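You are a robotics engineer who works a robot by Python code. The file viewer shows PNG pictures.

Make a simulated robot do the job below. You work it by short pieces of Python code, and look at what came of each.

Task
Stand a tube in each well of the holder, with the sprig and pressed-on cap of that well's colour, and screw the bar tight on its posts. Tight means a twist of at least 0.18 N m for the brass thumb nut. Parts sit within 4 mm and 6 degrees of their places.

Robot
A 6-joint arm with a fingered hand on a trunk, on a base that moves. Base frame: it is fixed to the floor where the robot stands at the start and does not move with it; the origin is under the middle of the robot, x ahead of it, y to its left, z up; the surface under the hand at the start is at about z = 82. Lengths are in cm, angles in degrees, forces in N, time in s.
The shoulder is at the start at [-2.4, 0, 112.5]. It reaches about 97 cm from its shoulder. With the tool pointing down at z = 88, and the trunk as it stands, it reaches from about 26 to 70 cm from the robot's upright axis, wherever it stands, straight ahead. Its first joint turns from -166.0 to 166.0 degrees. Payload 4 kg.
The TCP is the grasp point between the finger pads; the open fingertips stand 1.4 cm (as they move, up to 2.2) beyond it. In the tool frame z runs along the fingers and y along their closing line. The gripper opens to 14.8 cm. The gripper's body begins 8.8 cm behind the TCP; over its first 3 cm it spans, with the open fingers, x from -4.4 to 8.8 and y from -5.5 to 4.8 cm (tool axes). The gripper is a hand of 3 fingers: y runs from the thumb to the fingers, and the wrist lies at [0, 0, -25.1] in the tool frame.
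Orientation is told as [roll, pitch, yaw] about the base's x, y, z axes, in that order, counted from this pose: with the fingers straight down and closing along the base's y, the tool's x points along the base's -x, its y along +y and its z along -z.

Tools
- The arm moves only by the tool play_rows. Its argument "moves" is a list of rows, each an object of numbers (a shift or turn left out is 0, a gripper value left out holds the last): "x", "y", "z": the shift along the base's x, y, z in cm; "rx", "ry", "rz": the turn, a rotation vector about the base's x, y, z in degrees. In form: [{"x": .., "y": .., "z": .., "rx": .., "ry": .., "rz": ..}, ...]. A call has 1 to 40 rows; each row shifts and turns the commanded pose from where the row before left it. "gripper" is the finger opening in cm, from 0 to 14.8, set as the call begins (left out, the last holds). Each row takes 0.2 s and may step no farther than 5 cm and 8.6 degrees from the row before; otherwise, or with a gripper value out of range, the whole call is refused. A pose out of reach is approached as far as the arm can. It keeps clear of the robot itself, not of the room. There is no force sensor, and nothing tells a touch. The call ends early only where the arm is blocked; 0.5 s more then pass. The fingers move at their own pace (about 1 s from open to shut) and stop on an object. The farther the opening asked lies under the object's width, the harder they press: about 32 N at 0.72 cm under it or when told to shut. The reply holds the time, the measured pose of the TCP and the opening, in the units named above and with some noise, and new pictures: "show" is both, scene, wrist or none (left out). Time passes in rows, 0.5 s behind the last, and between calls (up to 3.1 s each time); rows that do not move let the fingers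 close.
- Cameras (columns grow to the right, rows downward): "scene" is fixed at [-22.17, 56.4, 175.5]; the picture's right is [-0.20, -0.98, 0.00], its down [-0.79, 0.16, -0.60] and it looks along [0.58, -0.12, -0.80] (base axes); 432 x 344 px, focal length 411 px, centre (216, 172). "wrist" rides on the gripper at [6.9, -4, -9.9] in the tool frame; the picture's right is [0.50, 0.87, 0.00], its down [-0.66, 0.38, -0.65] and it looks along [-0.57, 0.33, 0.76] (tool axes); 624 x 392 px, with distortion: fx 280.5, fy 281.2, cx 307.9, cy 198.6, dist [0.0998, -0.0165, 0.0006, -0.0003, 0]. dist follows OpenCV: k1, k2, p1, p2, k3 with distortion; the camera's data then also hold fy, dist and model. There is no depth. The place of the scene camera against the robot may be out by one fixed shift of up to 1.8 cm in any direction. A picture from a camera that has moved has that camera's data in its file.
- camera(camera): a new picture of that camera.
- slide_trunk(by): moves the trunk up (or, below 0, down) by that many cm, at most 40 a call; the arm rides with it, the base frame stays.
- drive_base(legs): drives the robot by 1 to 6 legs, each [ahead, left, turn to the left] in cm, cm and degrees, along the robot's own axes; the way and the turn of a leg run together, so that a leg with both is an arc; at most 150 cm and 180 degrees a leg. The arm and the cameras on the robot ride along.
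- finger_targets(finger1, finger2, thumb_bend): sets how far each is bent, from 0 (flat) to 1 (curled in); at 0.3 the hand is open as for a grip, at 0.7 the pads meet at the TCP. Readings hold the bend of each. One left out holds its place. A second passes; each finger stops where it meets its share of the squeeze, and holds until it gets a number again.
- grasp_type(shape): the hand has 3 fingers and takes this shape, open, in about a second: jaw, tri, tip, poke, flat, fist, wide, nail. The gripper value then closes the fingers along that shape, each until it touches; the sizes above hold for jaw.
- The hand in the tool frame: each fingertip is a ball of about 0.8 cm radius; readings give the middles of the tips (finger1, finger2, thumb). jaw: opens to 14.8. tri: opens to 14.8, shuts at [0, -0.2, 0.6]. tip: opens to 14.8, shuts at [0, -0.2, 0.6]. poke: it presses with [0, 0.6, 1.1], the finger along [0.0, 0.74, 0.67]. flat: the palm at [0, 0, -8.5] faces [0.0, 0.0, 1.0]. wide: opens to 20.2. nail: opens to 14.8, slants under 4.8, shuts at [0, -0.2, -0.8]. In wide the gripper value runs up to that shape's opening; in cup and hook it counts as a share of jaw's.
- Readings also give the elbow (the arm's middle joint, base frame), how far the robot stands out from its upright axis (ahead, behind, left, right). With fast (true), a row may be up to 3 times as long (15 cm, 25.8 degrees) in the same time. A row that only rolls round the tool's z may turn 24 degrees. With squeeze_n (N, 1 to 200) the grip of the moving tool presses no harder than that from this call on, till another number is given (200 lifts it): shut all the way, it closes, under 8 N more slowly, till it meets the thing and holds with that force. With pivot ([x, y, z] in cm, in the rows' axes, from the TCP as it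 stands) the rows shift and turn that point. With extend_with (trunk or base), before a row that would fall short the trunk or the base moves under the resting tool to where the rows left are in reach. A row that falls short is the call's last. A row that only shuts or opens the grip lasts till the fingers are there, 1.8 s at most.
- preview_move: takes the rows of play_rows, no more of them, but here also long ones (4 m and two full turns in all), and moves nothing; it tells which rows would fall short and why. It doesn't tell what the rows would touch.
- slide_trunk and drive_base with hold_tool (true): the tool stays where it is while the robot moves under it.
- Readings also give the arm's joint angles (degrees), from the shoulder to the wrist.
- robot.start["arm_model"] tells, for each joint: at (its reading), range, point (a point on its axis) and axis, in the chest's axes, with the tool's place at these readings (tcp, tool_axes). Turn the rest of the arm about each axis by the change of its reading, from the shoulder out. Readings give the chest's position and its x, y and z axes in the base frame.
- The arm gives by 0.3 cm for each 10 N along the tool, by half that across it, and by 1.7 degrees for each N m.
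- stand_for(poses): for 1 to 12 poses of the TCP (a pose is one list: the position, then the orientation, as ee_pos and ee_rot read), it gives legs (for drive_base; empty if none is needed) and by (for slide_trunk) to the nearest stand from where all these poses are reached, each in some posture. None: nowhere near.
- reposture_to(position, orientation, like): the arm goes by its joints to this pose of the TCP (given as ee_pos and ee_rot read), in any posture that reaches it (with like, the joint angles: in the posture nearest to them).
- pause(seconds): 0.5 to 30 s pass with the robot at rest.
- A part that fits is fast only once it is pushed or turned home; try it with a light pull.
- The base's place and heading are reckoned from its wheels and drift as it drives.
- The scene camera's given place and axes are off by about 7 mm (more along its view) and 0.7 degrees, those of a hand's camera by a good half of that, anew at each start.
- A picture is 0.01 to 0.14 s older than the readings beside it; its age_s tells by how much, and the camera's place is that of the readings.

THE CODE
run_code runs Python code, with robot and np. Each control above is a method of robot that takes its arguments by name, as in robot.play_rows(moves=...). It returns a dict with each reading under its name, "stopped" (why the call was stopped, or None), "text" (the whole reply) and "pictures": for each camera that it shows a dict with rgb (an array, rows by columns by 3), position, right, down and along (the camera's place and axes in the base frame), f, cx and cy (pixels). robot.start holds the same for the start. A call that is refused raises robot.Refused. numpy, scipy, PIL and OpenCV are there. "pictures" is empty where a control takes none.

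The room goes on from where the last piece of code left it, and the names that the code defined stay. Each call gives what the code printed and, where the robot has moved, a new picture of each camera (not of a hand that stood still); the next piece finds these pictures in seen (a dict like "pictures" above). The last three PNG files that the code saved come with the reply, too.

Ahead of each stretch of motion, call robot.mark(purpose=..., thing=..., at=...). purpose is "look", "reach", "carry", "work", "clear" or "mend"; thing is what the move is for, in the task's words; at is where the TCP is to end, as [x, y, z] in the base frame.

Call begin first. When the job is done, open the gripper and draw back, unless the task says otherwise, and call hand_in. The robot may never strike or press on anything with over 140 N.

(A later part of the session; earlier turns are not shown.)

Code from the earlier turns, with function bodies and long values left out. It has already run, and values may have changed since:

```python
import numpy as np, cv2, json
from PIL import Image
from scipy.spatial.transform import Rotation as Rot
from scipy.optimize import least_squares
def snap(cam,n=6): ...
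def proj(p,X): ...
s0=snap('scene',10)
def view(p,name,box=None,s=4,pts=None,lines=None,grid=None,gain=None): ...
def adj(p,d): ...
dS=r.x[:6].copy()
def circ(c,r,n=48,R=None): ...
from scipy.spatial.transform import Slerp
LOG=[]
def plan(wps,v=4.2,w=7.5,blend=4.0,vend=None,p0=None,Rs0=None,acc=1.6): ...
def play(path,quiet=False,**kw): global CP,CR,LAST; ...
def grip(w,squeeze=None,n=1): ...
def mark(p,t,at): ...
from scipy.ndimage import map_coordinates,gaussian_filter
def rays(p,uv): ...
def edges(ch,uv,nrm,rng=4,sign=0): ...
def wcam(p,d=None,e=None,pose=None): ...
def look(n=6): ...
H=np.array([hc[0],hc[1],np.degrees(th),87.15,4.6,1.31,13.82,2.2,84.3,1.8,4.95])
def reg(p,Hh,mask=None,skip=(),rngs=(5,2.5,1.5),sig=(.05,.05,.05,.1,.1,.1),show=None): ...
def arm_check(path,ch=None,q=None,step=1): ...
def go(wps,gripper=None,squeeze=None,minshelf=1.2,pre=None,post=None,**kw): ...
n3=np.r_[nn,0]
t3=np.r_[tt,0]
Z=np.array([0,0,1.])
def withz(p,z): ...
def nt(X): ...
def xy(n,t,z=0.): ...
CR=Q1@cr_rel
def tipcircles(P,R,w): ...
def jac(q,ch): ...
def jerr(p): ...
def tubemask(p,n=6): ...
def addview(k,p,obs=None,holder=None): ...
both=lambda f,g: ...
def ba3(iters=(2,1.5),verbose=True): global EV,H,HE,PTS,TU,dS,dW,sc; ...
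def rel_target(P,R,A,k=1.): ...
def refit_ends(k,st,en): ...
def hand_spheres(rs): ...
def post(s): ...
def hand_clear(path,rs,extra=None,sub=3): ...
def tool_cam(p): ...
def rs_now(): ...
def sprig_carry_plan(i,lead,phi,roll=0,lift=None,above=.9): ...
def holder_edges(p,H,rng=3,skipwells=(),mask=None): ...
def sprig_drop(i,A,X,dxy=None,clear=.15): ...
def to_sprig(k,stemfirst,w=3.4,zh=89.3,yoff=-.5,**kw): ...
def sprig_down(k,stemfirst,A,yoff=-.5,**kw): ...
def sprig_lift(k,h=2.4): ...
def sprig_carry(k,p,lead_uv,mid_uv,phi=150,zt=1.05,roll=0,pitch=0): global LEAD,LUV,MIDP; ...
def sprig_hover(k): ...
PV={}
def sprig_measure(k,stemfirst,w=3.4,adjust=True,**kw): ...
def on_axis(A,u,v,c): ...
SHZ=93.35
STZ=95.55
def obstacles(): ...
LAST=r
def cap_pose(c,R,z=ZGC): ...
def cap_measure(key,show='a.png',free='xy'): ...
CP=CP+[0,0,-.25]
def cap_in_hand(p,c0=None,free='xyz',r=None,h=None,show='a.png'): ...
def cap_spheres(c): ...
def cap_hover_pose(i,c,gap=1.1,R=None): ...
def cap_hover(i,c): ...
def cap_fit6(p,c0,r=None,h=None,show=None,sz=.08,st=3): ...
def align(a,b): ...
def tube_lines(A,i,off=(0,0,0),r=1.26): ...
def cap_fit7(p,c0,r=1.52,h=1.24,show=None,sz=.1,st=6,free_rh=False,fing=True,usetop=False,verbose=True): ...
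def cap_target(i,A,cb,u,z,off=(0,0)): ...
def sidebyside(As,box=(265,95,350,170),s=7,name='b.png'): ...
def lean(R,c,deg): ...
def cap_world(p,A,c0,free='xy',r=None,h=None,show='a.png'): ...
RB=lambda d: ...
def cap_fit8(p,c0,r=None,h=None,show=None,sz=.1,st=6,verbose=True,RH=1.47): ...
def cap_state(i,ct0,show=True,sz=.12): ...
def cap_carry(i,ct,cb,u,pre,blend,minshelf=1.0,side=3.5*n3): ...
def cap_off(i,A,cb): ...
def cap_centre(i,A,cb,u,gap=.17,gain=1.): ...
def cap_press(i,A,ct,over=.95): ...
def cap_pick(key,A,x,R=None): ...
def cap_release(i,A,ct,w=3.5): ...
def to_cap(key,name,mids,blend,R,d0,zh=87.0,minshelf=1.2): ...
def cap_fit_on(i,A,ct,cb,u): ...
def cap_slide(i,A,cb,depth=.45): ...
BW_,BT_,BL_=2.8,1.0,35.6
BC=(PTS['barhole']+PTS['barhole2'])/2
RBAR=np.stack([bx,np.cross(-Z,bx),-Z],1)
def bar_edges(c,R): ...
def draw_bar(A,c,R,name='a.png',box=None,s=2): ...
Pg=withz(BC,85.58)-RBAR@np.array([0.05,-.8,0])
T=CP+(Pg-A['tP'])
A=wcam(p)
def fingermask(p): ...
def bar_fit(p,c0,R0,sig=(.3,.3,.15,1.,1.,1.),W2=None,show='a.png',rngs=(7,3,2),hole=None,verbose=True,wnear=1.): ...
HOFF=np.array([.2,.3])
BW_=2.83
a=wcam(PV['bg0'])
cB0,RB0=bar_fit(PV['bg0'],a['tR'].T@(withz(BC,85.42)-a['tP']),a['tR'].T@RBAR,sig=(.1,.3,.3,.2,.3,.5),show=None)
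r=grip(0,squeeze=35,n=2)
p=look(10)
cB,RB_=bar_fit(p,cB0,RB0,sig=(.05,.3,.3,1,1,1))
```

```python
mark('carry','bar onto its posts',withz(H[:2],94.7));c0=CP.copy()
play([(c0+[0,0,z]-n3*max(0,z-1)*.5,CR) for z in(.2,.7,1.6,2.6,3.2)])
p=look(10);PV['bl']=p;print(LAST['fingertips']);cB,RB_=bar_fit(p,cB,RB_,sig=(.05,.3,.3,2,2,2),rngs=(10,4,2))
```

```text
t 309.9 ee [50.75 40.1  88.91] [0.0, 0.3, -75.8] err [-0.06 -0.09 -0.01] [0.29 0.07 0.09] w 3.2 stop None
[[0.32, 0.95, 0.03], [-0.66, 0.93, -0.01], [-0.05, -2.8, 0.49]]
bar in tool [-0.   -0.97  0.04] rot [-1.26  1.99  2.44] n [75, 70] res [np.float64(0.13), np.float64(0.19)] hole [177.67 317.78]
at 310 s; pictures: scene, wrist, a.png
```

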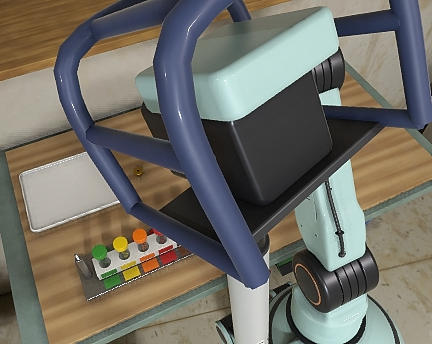

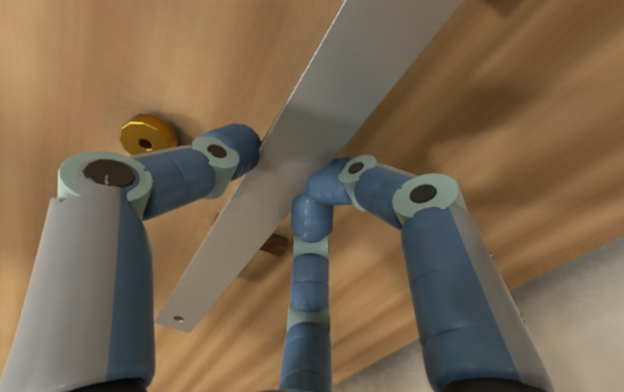

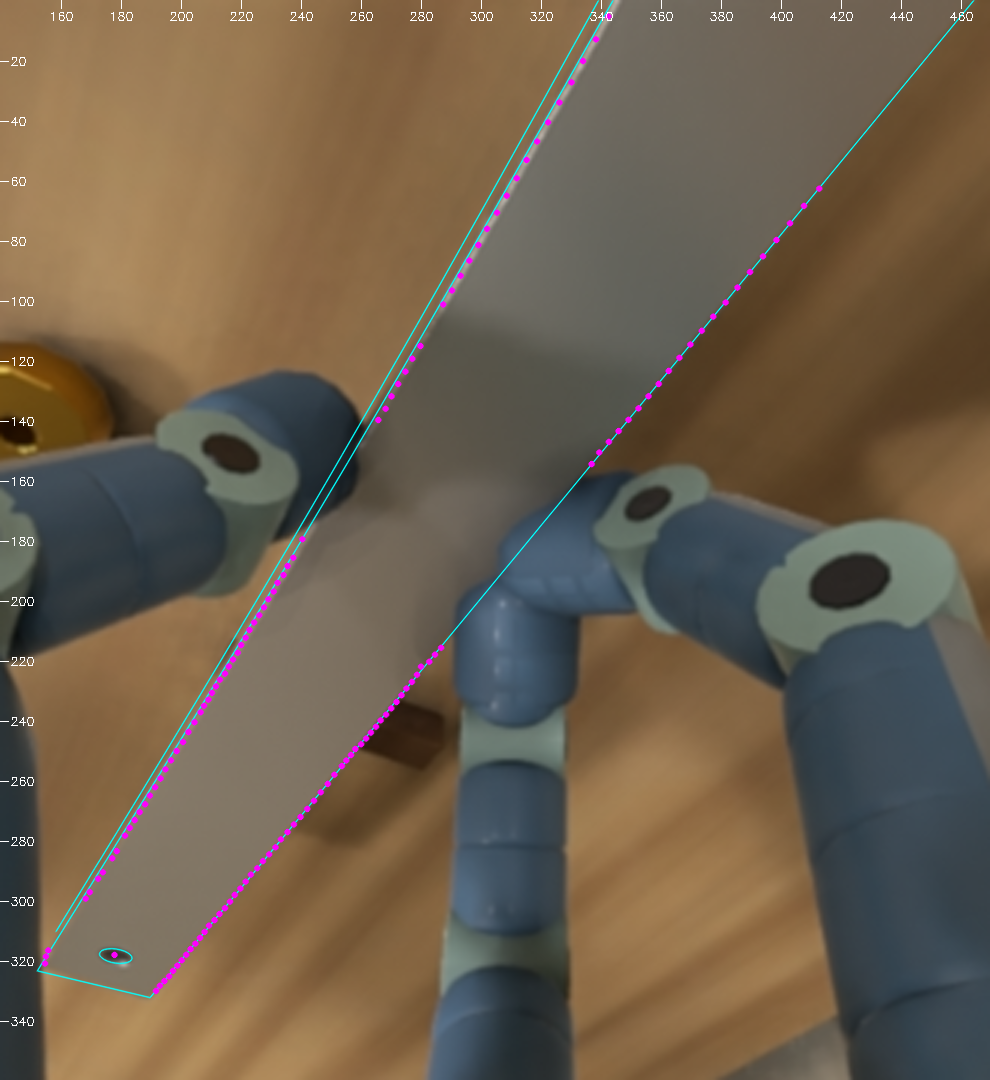

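```python
r=robot.camera(camera='wrist');print(r.keys(),r.get('time_s'),r.get('fingertips'))
p=look(10);c2,R2=bar_fit(p,cB,RB_,sig=(.05,.3,.5,10,3,3),rngs=(10,4,2),show=None)
view(p,'a.png',(130,90,380,345),4,gain=1)
```

```text
dict_keys(['stopped', 'text', 'taken', 'pictures']) None None
bar in tool [-0.01 -0.97  0.06] rot [-1.76  1.93  2.47] n [75, 71] res [np.float64(0.12), np.float64(0.18)] hole [177.67 317.78]
at 310 s; pictures: a.png
```

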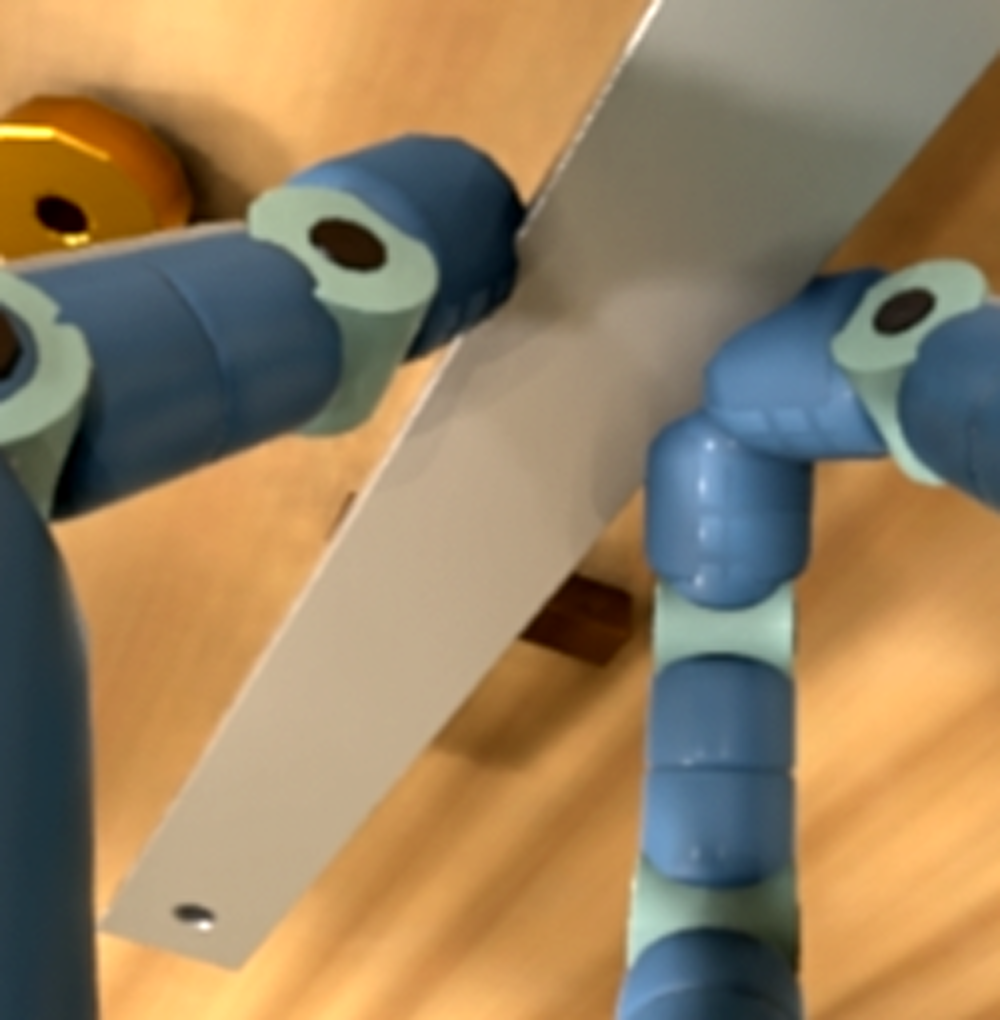

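```python
mark('mend','bar',c0-[0,0,.2]);c1=CP.copy();T=c0-[0,0,.22]
play([(c1+(T-c1)*[f1,f1,f2],CR) for f1,f2 in((.5,.2),(.9,.5),(1,.75),(1,.92),(1,1))])
grip(5.0)
p=look(6);c2,R2=bar_fit(p,np.array([0,-.95,.05]),Rot.from_rotvec(np.radians([0,-.3,2])).as_matrix(),sig=(.1,.4,.3,.3,.5,3),rngs=(12,4,2),show='b.png');print(LAST['fingertips'])
```

```text
t 311.2 ee [51.8  40.49 85.55] [-0.1, 0.1, -75.8] err [-0.08  0.04  0.05] [0.07 0.12 0.09] w 3.2 stop None
t 312.5 ee [51.76 40.59 85.32] [-0.1, 0.2, -75.8] err [-0.12  0.14 -0.18] [0.17 0.15 0.09] w 5.07 stop None
bar in tool [-0.1  -0.92 -0.04] rot [ 0.05 -0.34  2.34] n [82, 92] res [np.float64(0.09), np.float64(0.16)] hole [174.39 328.95]
[[2.92, 1.73, 0.63], [-2.63, 1.55, 0.6], [-0.02, -3.29, 0.64]]
at 312 s; pictures: scene, wrist, b.png
```

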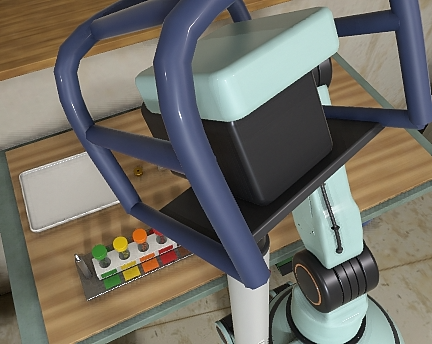

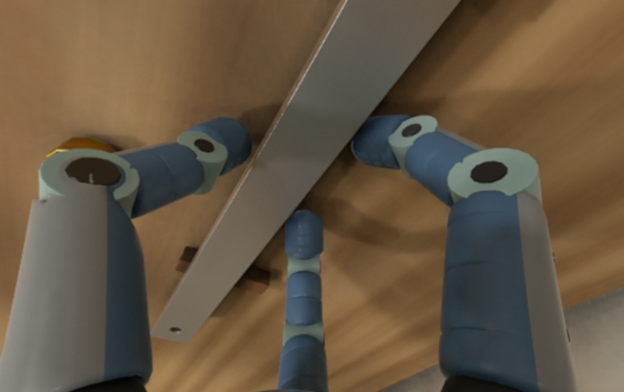

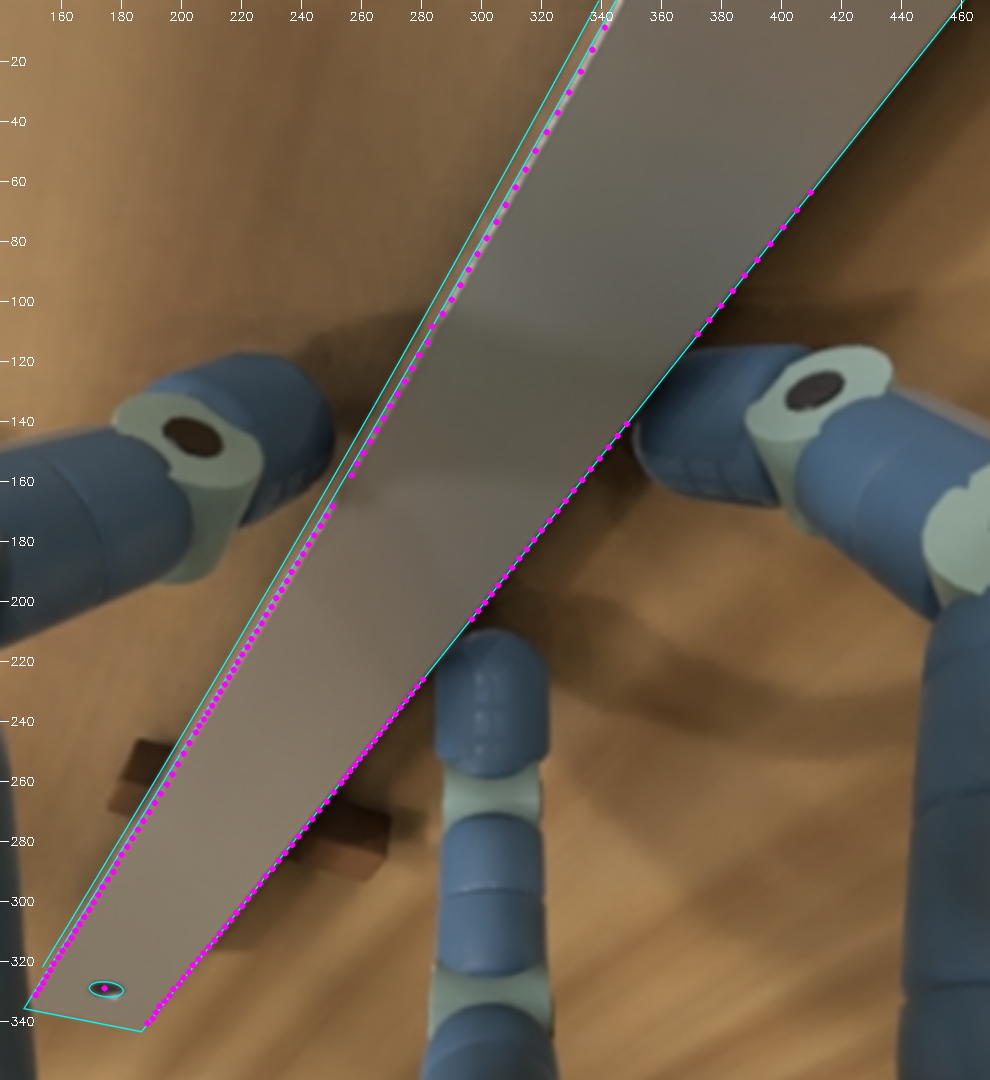

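```python
c1=CP+[0,0,.12]
r=play([(c1,CR)]*3,gripper=2.9,squeeze_n=35);print(r['fingertips'],r['bend'])
p=look(8);cB,RB_=bar_fit(p,c2+[0,0,.12],Rot.from_rotvec(np.radians([0,-.3,1])).as_matrix(),sig=(.05,.4,.3,.5,.5,3),rngs=(12,4,2));PV['bg2']=p
```

```text
t 313.5 ee [51.83 40.61 85.36] [-0.1, 0.2, -75.8] err [-0.05  0.16 -0.26] [0.17 0.15 0.09] w 3.28 stop None
[[0.59, 1.13, -0.04], [-0.82, 1.2, 0.01], [-0.11, -2.57, 0.6]] [0.71, 0.7, 0.6]
bar in tool [-0.09 -0.77 -0.17] rot [-0.21  0.03  1.37] n [70, 80] res [np.float64(0.13), np.float64(0.18)] hole [180.17 330.33]
at 313 s; pictures: scene, wrist, a.png
```

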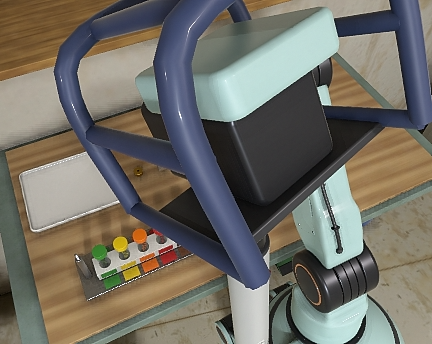

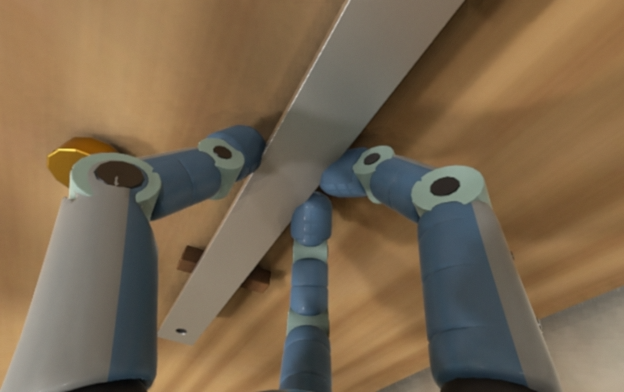

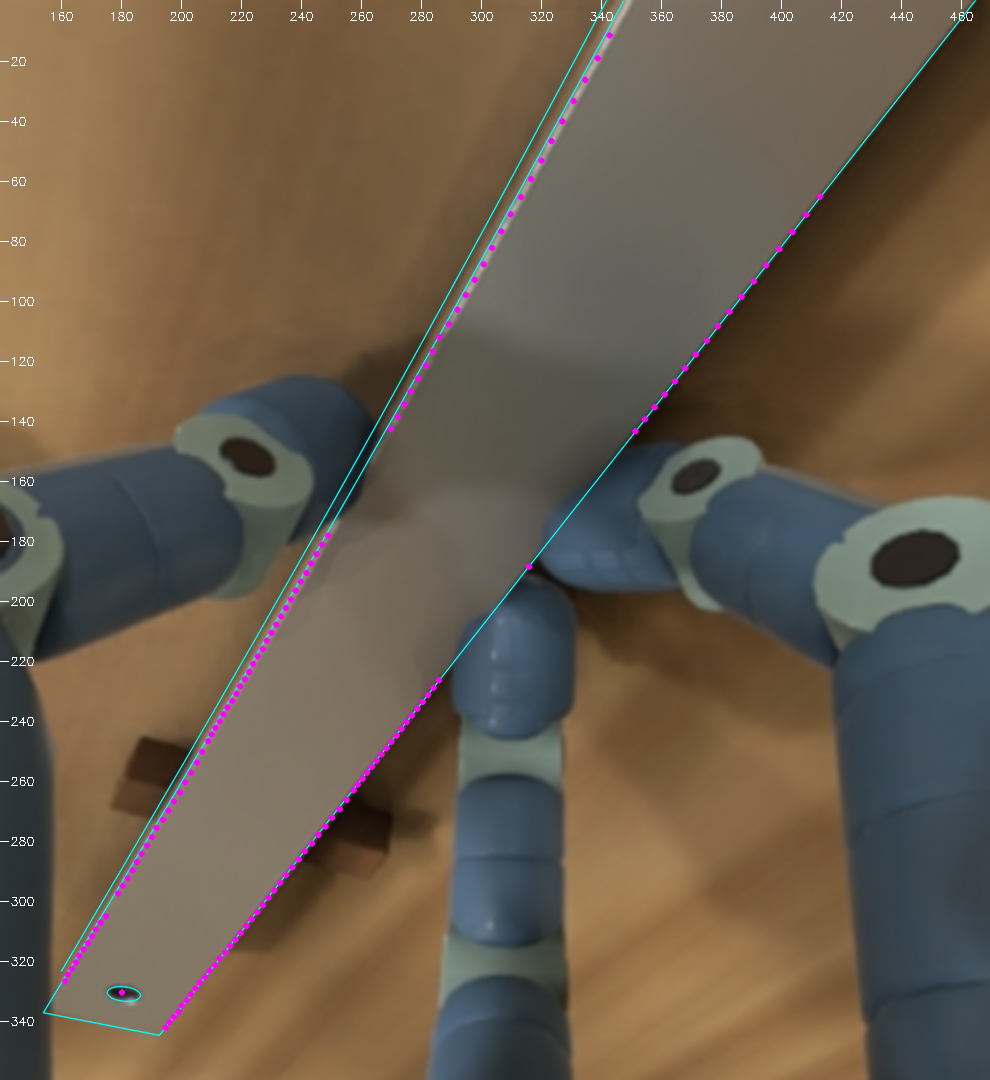

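```python
r=robot.finger_targets(finger1=.618,finger2=.618,thumb_bend=.7);LAST=r;LOG.append(r);print(r['fingertips'],r['bend'],r['gripper_width'],r['ee_pos'],r['stopped'],r['shape'])
p=look(8);cB,RB_=bar_fit(p,cB,RB_,sig=(.05,.4,.3,.5,.5,3),rngs=(12,4,2));PV['bg3']=p
```

```text
[[2.92, 1.81, -0.19], [-2.98, 1.84, -0.33], [-0.02, -2.02, 1.2]] [0.58, 0.57, 0.69] 3.49 [51.89, 40.57, 85.52] None fingers
bar in tool [-0.09 -0.75 -0.63] rot [-0.27 -0.6   3.98] n [22, 7] res [np.float64(1.02), np.float64(1.06)] hole [166.72 337.7 ]
at 314 s; pictures: scene, wrist, a.png
```

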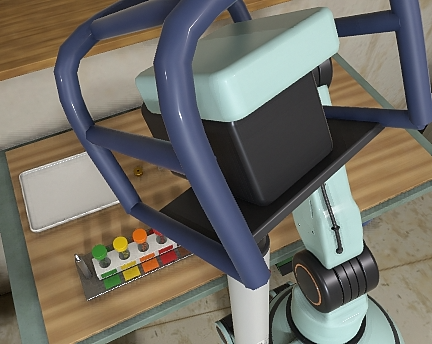

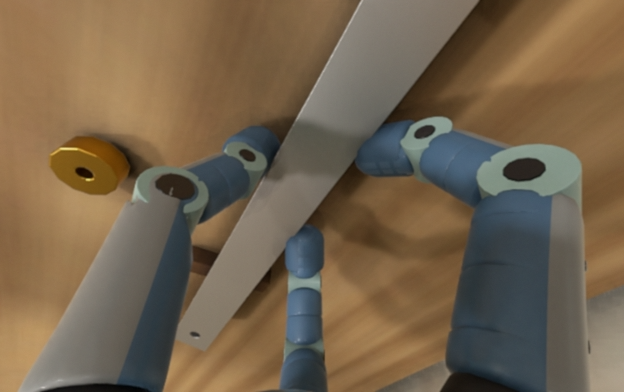

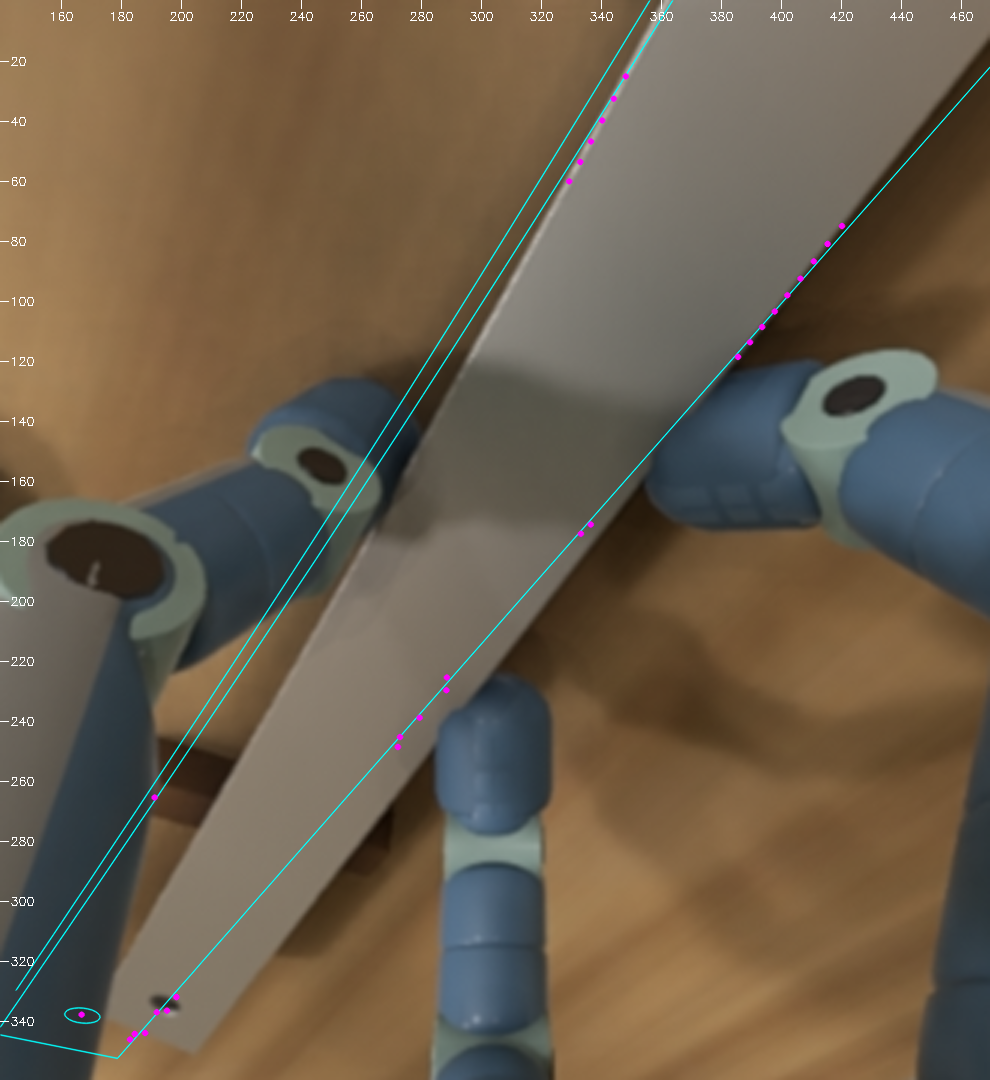

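```python
def bar_fit(p,c0,R0,sig=(.3,.3,.15,1.,1.,1.),show='a.png',rngs=(7,3,2),hole=None,verbose=True,wnear=1.,useend=True):
    At=tool_cam(p);ch=p['rgb'].astype(float);lum=ch.mean(2);FM=fingermask(p);x=np.zeros(6);W2=BW_/2
    pose=lambda x:(c0+x[:3],Rot.from_rotvec(np.radians(x[3:6])).as_matrix()@R0)
    def line_res(c,R,y,z,uv,dirn=0):
        a=c+R@np.array([0,y,z]) if dirn==0 else c+R@np.array([y,0,z]);nrm=np.cross(a-At['position'],R[:,dirn]);nrm/=np.linalg.norm(nrm);d=rays(At,uv);return (d@nrm)/(d@At['along'])*At['f']
    for it,rng in enumerate(rngs):
        c,R=pose(x);obs=[]
        for y,ridge in((W2,0),(-W2+.04,1)):
            xs=np.r_[np.linspace(-17.3,-6,35),np.linspace(-5.8,6.8,60)];X=c+xs[:,None]*R[:,0]+y*R[:,1];uv=proj(At,X);T=proj(At,X+.1*R[:,0])-uv;N=np.c_[-T[:,1],T[:,0]];N/=np.linalg.norm(N,axis=1)[:,None]
            ok=(uv[:,1]>4)&(uv[:,1]<386);uv,N=uv[ok],N[ok];ok=~FM[uv[:,1].astype(int),uv[:,0].astype(int)];uv,N=uv[ok],N[ok]
            if not ridge:E,st=edges(ch,uv,N,rng);E=E[st>2.5]
            else:
                t_=np.arange(-rng,rng+.01,.2);Q=uv[:,None]+t_[None,:,None]*N[:,None];g=lambda o:map_coordinates(lum,[(Q+o*N[:,None])[...,1],(Q+o*N[:,None])[...,0]],order=3,mode='nearest')
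                G=gaussian_filter(g(0)-np.maximum(g(2.5),g(-2.5)),(0,1.5));k=G.argmax(1);E=Q[np.arange(len(k)),k][(G.max(1)>3)&(k>0)&(k<len(t_)-1)]
            obs.append((y,E))
        EE_=np.zeros((0,2))
        if useend and it>0:
            X=c-BL_/2*R[:,0]+np.linspace(-1.15,1.15,24)[:,None]*R[:,1];uv=proj(At,X);T=uv[-1]-uv[0];N=np.tile(np.array([-T[1],T[0]])/np.linalg.norm(T),(len(uv),1));E,st=edges(ch,uv,N,2);EE_=E[st>2]
        u=proj(At,c-16*R[:,0])[0] if hole is None else np.array(hole)
        i0,j0=int(round(u[1])),int(round(u[0]));w=lum[i0-4:i0+5,j0-6:j0+7];k=np.unravel_index(gaussian_filter(w,1).argmin(),w.shape);i0+=k[0]-4;j0+=k[1]-6
        w=lum[i0-4:i0+5,j0-8:j0+9];dk=np.clip(np.median(w)-w-.25*(np.median(w)-w.min()),0,None);yy,xx=np.mgrid[i0-4:i0+5,j0-8:j0+9];hu=np.array([(dk*xx).sum(),(dk*yy).sum()])/dk.sum()
        def f(x):
            c,R=pose(x);r=[line_res(c,R,y,0,E)/(.9 if y>0 else 1.2/wnear) for y,E in obs if len(E)]
            if len(EE_)>5:e=line_res(c,R,-BL_/2,0,EE_,1);r.append((e-np.median(e))/.2)
            return np.concatenate(r+[(proj(At,c-16*R[:,0])[0]-hu-HOFF)/[.2,.2],x/np.array(sig)])
        s=least_squares(f,x,loss='soft_l1',x_scale=.1);x=s.x
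    c,R=pose(x)
    if verbose:print('bar in tool',np.round(c,2),'rot',np.round(Rot.from_matrix(R).as_rotvec(degrees=True),2),'n',[len(E) for y,E in obs],len(EE_),'res',[np.median(np.abs(line_res(c,R,y,0,E))).round(2) for y,E in obs if len(E)],'end',np.median(line_res(c,R,-BL_/2,0,EE_,1)).round(2) if len(EE_) else None,'hole',hu.round(2))
    if show:view(At,show,(140,0,490,370),3,pts=np.concatenate([E for y,E in obs]+[hu[None],EE_[::2]]),lines=[proj(At,L[((L-At['position'])@At['along'])>6.5]) for L in bar_edges(c,R)],grid=20)
    return c,R
rv3=lambda *a:Rot.from_rotvec(np.radians(a)).as_matrix()
bar_fit(PV['bg0'],cB0,RB0,sig=(.05,.4,.5,10,1,3),show=None)
bar_fit(PV['bl'],np.array([0,-.97,.04]),rv3(-1.3,2,2.4),sig=(.05,.4,.5,10,3,3),show=None)
cB,RB_=bar_fit(p,np.array([-.09,-.1,-.1]),rv3(0,0,1.3),sig=(.05,.5,.5,10,2,3),rngs=(14,5,2,2),hole=(194.5,334))
```

```text
bar in tool [-0.   -0.91  0.25] rot [ 0.19 -0.31  0.45] n [92, 77] 24 res [np.float64(0.06), np.float64(0.19)] end -0.23 hole [183.98 325.78]
bar in tool [-0.01 -0.95  0.15] rot [-3.96  1.6   2.59] n [76, 65] 24 res [np.float64(0.13), np.float64(0.2)] end -0.25 hole [177.67 317.78]
bar in tool [-0.12 -0.2  -0.04] rot [-10.85  -0.47  -0.24] n [72, 60] 24 res [np.float64(0.09), np.float64(0.38)] end 0.01 hole [194.39 333.87]
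at 314 s; pictures: a.png
```

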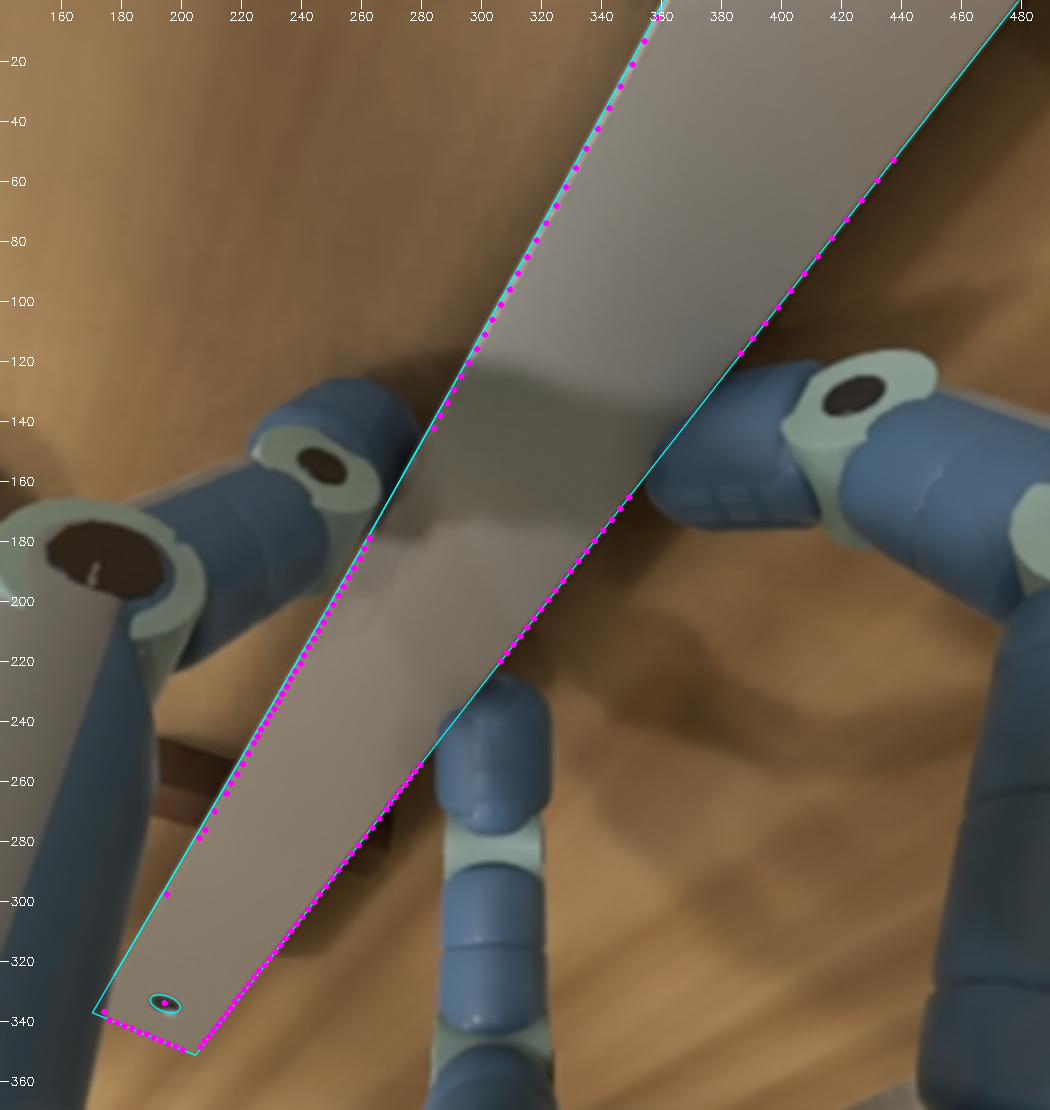

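```python
mark('carry','bar onto its posts',withz(H[:2],94.7));c0=CP.copy()
play([(c0+[0,0,z]-n3*max(0,z-1)*.6,CR) for z in(.2,.7,1.6,2.6,3.2)])
p=look(10);PV['bl2']=p;print(LAST['fingertips'],LAST['bend']);cB,RB_=bar_fit(p,cB,RB_,sig=(.05,.3,.3,5,2,2),rngs=(10,4,2,2))
```

```text
t 315.8 ee [50.56 40.08 88.65] [0.0, 0.2, -75.8] err [-0.04 -0.05 -0.17] [0.19 0.05 0.09] w 3.59 stop None
[[3.08, 1.8, -0.13], [-3.18, 1.93, -0.17], [-0.02, -2.02, 1.2]] [0.56, 0.56, 0.69]
bar in tool [-0.15 -0.1   0.19] rot [-14.37  -1.37   0.04] n [74, 52] 22 res [np.float64(0.21), np.float64(0.38)] end -0.23 hole [194.04 334.08]
at 316 s; pictures: scene, wrist, a.png
```

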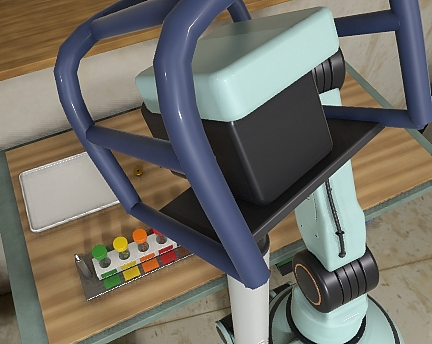

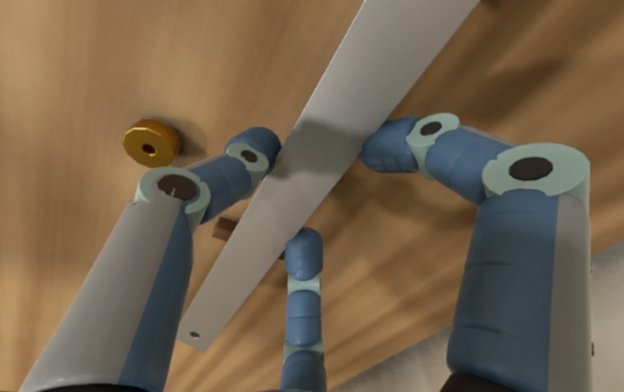

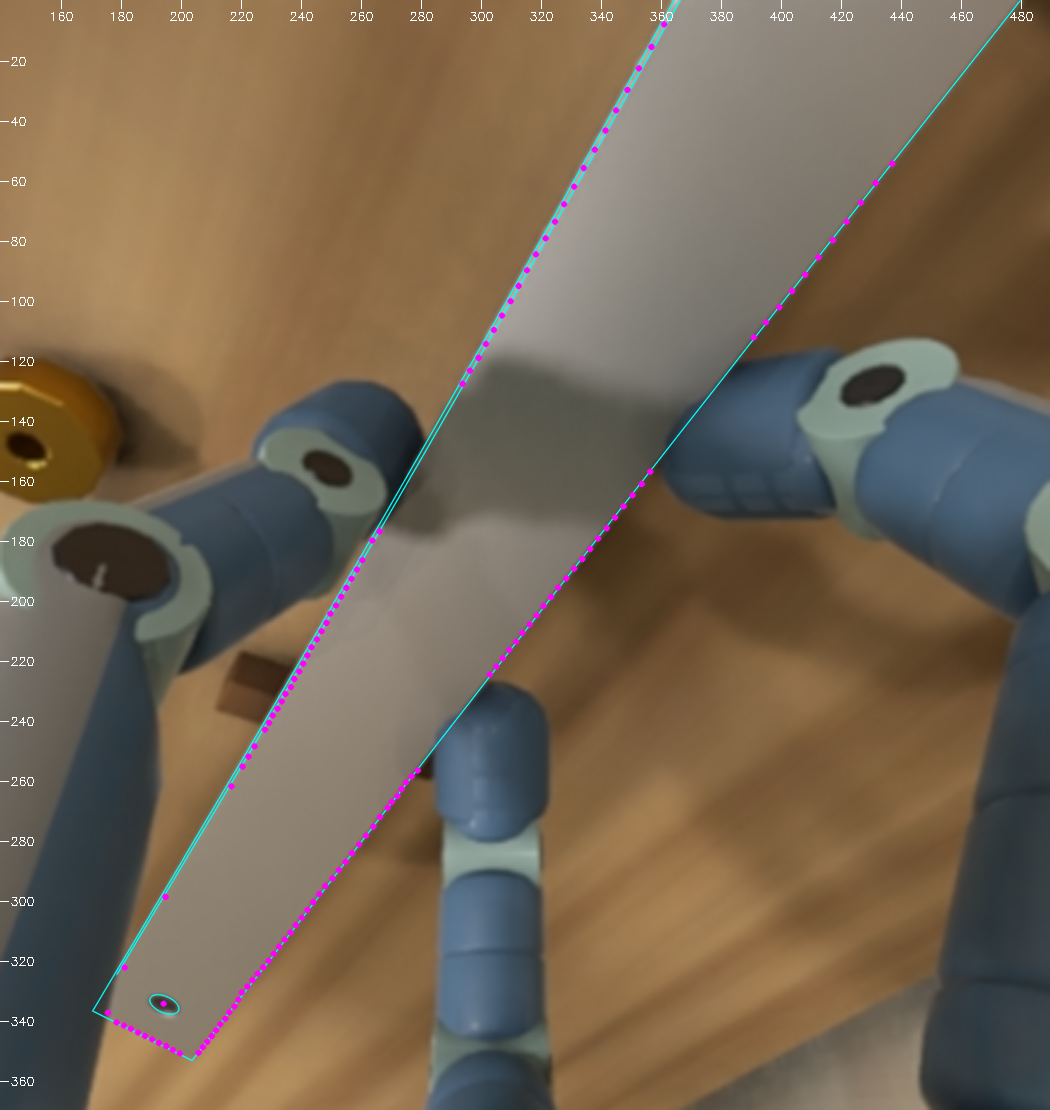

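```python
p=look(10);cB,RB_=bar_fit(p,cB,RB_,sig=(.05,.3,.3,5,2,2),rngs=(4,2,2),show=None)
hx=post(1)-post(-1);hx/=np.linalg.norm(hx);RH_=np.stack([hx,np.cross(-Z,hx),-Z],1);HC=withz(H[:2],0)
def bar_pose(zbot,cB,RB_,Rw=None,off=np.zeros(3)):
    R=(RH_ if Rw is None else Rw)@RB_.T;return withz(HC,zbot+BT_)+off-R@cB,R
Ph,Rh=bar_pose(STZ+1.1,cB,RB_);sl=Slerp([0,1],Rot.from_matrix([CR,Rh]))
wps=[(xy(49,36,94),sl(.3).as_matrix()),(Ph+4.5*n3-3*t3+[0,0,1.6],sl(.95).as_matrix()),(Ph,Rh)];bl=[6,3]
path=plan(wps,blend=bl,v=3.6,acc=1.0,vend=.6);print(len(path),arm_check(path))
pts=np.array([cB+RB_@np.array([x,y,BT_]) for x in np.linspace(-17.8,17.8,40) for y in(-1.4,0,1.4)])
hc=hand_clear(path,[3.6,3.6,2.0],np.c_[pts,0*pts[:,0]]);print(hc)
assert min(hc.values())>.6
go(wps,blend=bl,v=3.6,acc=1.0,vend=.6)
p=look(12);PV['bp0']=p;print(LAST['fingertips'],LAST['bend']);cB,RB_=bar_fit(p,cB,RB_,sig=(.05,.3,.3,5,2,2),rngs=(6,3,2))
```

```text
bar in tool [-0.17 -0.09  0.2 ] rot [-14.23  -1.38   0.04] n [74, 54] 22 res [np.float64(0.19), np.float64(0.26)] end -0.23 hole [194.04 334.08]
15 {'ok': True, 'shelf': np.float64(4.563352105061263), 'qmin': array([-38.49,   3.86,   0.  , 103.69,  -0.52,  49.02,  -0.28]), 'qmax': array([  2.63,  16.7 ,   0.  , 112.9 ,   4.04,  69.64,  39.57]), 'qend': array([-38.49,   5.37,   0.  , 109.38,   4.04,  66.61,  39.57]), 'dq': np.float64(4.483978159487364)}
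{'studR': 1.1, 'studL': 1.1, 'low z': 87.15}
t 319.1 ee [23.25 61.69 97.6 ] [-14.1, 1.3, -76.3] err [-0.11 -0.03 -0.23] [-0.03 -0.15 -0.06] w 3.62 stop None
[[3.09, 1.89, -0.11], [-3.18, 1.93, -0.17], [0.02, -1.82, 1.22]] [0.56, 0.56, 0.69]
bar in tool [-0.17 -0.19 -0.04] rot [-15.29  -0.43  -0.32] n [75, 58] 22 res [np.float64(0.18), np.float64(0.22)] end 0.22 hole [194.55 333.94]
at 319 s; pictures: scene, wrist, a.png
```

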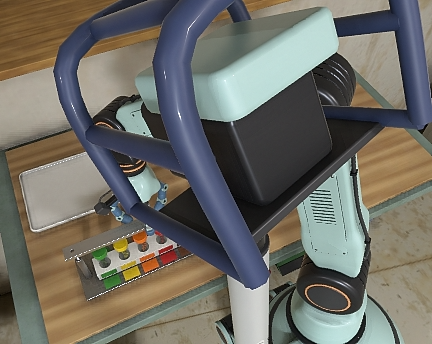

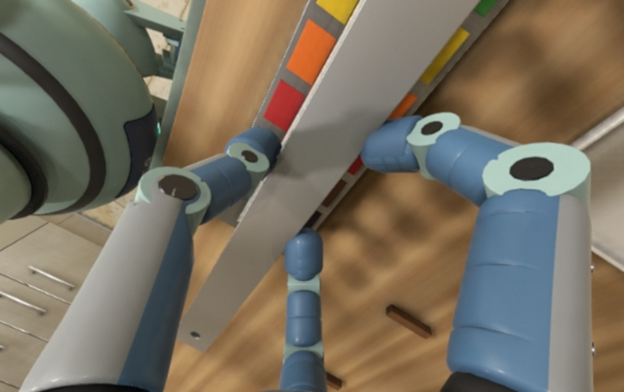

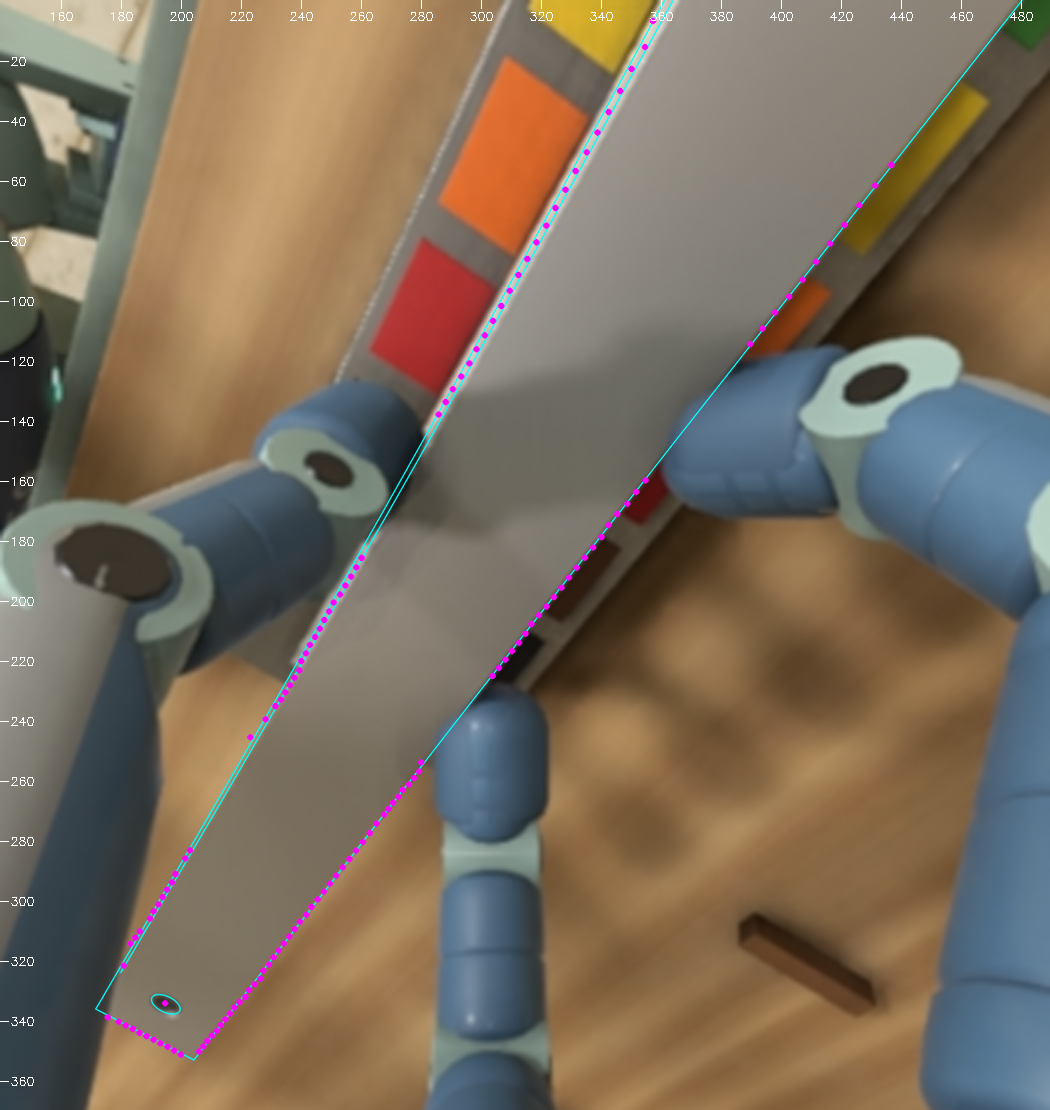

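```python
def barmask(p,cB,RB_,m=6):
    At=tool_cam(p);xs=np.linspace(-17.8,7.5,30);M=np.zeros((392,624),np.uint8)
    poly=np.r_[proj(At,cB+xs[:,None]*RB_[:,0]+1.42*RB_[:,1]),proj(At,cB+xs[::-1,None]*RB_[:,0]-1.45*RB_[:,1])];cv2.fillPoly(M,[poly.astype(np.int32)],1)
    M=cv2.dilate(M,np.ones((m,m)));M[:,:130]=1
    P_=[[130,392],[130,165],[200,160],[240,120],[283,130],[270,190],[215,230],[195,300],[170,392]];cv2.fillPoly(M,[np.array(P_,np.int32)],1)
    P_=[[358,150],[380,112],[460,108],[590,150],[600,392],[445,392],[480,205],[370,178]];cv2.fillPoly(M,[np.array(P_,np.int32)],1)
    cv2.fillPoly(M,[np.array([[282,222],[328,222],[330,392],[276,392]],np.int32)],1)
    return lambda uv:M[np.clip(uv[:,1].astype(int),0,391),np.clip(uv[:,0].astype(int),0,623)]==0
s_=snap('scene',24);sA=adj(dict(s0,rgb=s_['rgb']),dS);PV['bp0s']=sA
A=wcam(p);cB,RB_=np.array([-.17,-.1,.15]),rv3(-14.5,-1.2,0)
cw,Rw=A['tP']+A['tR']@cB,A['tR']@RB_
def draw_left(sA,cw,Rw,name='b.png'):
    f=lambda x,y,z:cw+Rw@np.array([x,y,z]);u=proj(sA,f(16,0,0))[0];L=BL_/2;Wd=1.4
    ls=[[f(10,-Wd,0),f(L,-Wd,0),f(L,Wd,0),f(10,Wd,0)],[f(10,-Wd,1),f(L,-Wd,1),f(L,-Wd,0)],circ(f(16,0,0),.38,24),circ(withz(post(1),SHZ),.7),circ(withz(post(1),STZ),.3)]
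    box=(u[0]-16,u[1]-14,u[0]+26,u[1]+28)
    Image.fromarray(np.hstack([view(sA,None,box,14,grid=5),view(sA,None,box,14,lines=[proj(sA,np.array(l)) for l in ls],grid=5)])).save(name)
draw_left(sA,cw,Rw)
```

```text
at 319 s; pictures: b.png
```

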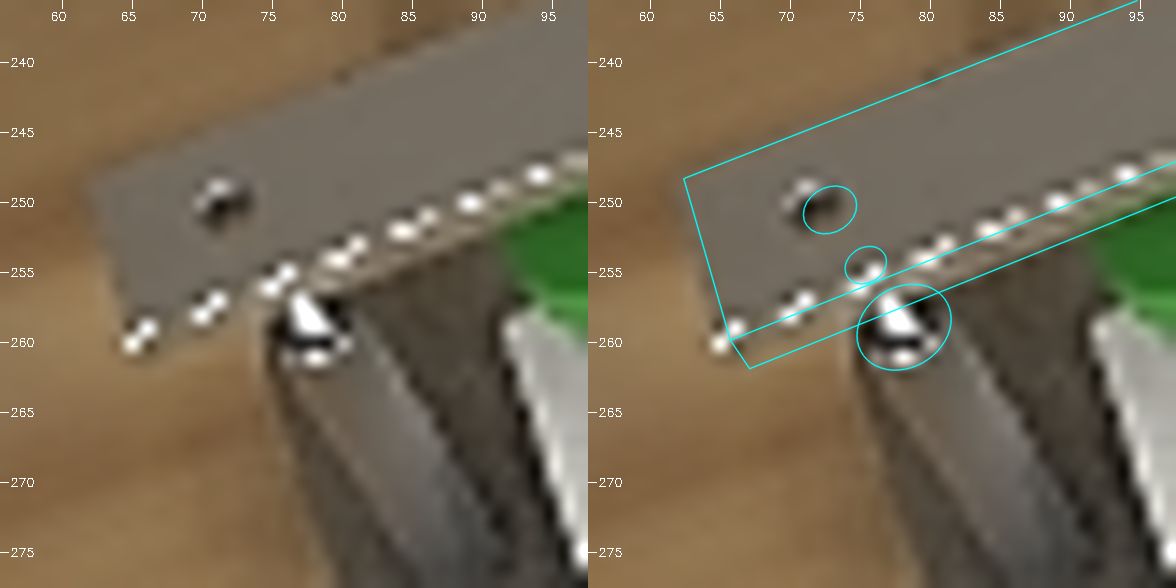

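```python
def bar_joint(p,sA,cB,RB_,show=True,shole=None,near=False):
    A=reg(p,H,barmask(p,cB,RB_),tuple(range(6)),rngs=(4,2.5,1.5),sig=(.1,.1,.1,.15,.15,.15));ch=p['rgb'].astype(float);lum=ch.mean(2);FM=fingermask(p)
    c0,R0=A['tP']+A['tR']@cB,A['tR']@RB_;pose=lambda x:(c0+x[:3],Rot.from_rotvec(np.radians(x[3:6])).as_matrix()@R0);x=np.zeros(6);W2=BW_/2
    def lres(C,c,R,y,uv,dirn=0,z=0):
        a=c+R@np.array([0,y,z]) if dirn==0 else c+R@np.array([y,0,z]);nrm=np.cross(a-C['position'],R[:,dirn]);nrm/=np.linalg.norm(nrm);d=rays(C,uv);return (d@nrm)/(d@C['along'])*C['f']
    def ledge(C,im,X,dirv,rng,thr,FMk=None):
        uv=proj(C,X);T=proj(C,X+.1*dirv)-uv;N=np.c_[-T[:,1],T[:,0]];N/=np.linalg.norm(N,axis=1)[:,None];ok=(uv[:,1]>4)&(uv[:,1]<im.shape[0]-6);uv,N=uv[ok],N[ok]
        if FMk is not None:ok=~FMk[uv[:,1].astype(int),uv[:,0].astype(int)];uv,N=uv[ok],N[ok]
        E,st=edges(im,uv,N,rng);return E[st>thr]
    sch=sA['rgb'].astype(float);slum=sch.mean(2)
    for rng in(4,2,1.5):
        c,R=pose(x);xs=np.r_[np.linspace(-17.3,-6,35),np.linspace(-5.8,6.8,60)]
        Ef=ledge(A,ch,c+xs[:,None]*R[:,0]+W2*R[:,1],R[:,0],rng,2.5,FM)
        En=ledge(A,ch,c+np.linspace(-15.5,-9.5,20)[:,None]*R[:,0]-W2*R[:,1],R[:,0],rng,2,FM)
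        Ee=ledge(A,ch,c-BL_/2*R[:,0]+np.linspace(-1.1,1.15,24)[:,None]*R[:,1],R[:,1],2,2)
        u=proj(A,c-16*R[:,0])[0];i0,j0=int(round(u[1])),int(round(u[0]));w=lum[i0-4:i0+5,j0-6:j0+7];k=np.unravel_index(gaussian_filter(w,1).argmin(),w.shape);i0+=k[0]-4;j0+=k[1]-6
        w=lum[i0-4:i0+5,j0-8:j0+9];dk=np.clip(np.median(w)-w-.25*(np.median(w)-w.min()),0,None);yy,xx=np.mgrid[i0-4:i0+5,j0-8:j0+9];hu=np.array([(dk*xx).sum(),(dk*yy).sum()])/dk.sum()
        Sf=ledge(sA,sch,c+np.linspace(7,17.3,40)[:,None]*R[:,0]+W2*R[:,1],R[:,0],min(rng,2.5),2)
        Se=ledge(sA,sch,c+BL_/2*R[:,0]+np.linspace(-.8,1.1,10)[:,None]*R[:,1],R[:,1],min(rng,2.5),2)
        def f(x,parts=False):
            c,R=pose(x);e=lres(A,c,R,-BL_/2,Ee,1)
            r=[lres(A,c,R,W2,Ef)/1.2,lres(A,c,R,-W2,En)/2.5,(e-np.median(e))/.25,(proj(A,c-16*R[:,0])[0]-hu-HOFF)/[.25,.3],lres(sA,c,R,W2,Sf)/1.6,lres(sA,c,R,BL_/2,Se,1)/1.0,x/[.4,.4,.4,2,2,2]]
            if shole is not None:r.append((proj(sA,c+16*R[:,0])[0]-shole)/.3)
            return r if parts else np.concatenate(r)
        s=least_squares(f,x,loss='soft_l1',x_scale=.1);x=s.x
    c,R=pose(x);print('res',[(len(r),np.round(np.median(r),2)) for r in f(x,True)])
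    out={}
    for sg,nm_ in((1,'L'),(-1,'R')):out[nm_]=nt(c+R@np.array([16*sg,0,BT_]))-nt(withz(post(sg),STZ));print(nm_,'hole bottom - stud tip',np.round(out[nm_],2))
    print('rot',np.round(Rot.from_matrix(RH_.T@R).as_rotvec(degrees=True),2),'in hand',np.round(A['tR'].T@(c-A['tP']),2),np.round(Rot.from_matrix(A['tR'].T@R).as_rotvec(degrees=True),2))
    if show:
        draw_left(sA,c,R);ed=holder_edges(A,H,1.5,tuple(range(6)),barmask(p,cB,RB_))
        view(A,'a.png',(140,0,510,370),3,pts=np.r_[Ef,En,Ee[::2],hu[None],ed[1]],lines=[proj(A,L[((L-A['position'])@A['along'])>6.5]) for L in bar_edges(c,R)],grid=20)
    return A,c,R,out
A,cw,Rw,out=bar_joint(p,sA,cB,RB_,shole=(71.5,249.8))
```

```text
reg [-0.   -0.03 -0.09 -0.08 -0.12  0.02] 92 res 0.21
res [(75, np.float64(-0.03)), (9, np.float64(0.39)), (24, np.float64(0.0)), (2, np.float64(-0.02)), (40, np.float64(-0.12)), (10, np.float64(0.11)), (6, np.float64(0.22)), (2, np.float64(1.9))]
L hole bottom - stud tip [-0.16  0.14  1.33]
R hole bottom - stud tip [-0.01  0.14  0.89]
rot [-1.23  0.79 -0.25] in hand [-0.01 -0.21 -0.08] [-15.29  -0.51  -0.3 ]
at 319 s; pictures: b.png, a.png
```

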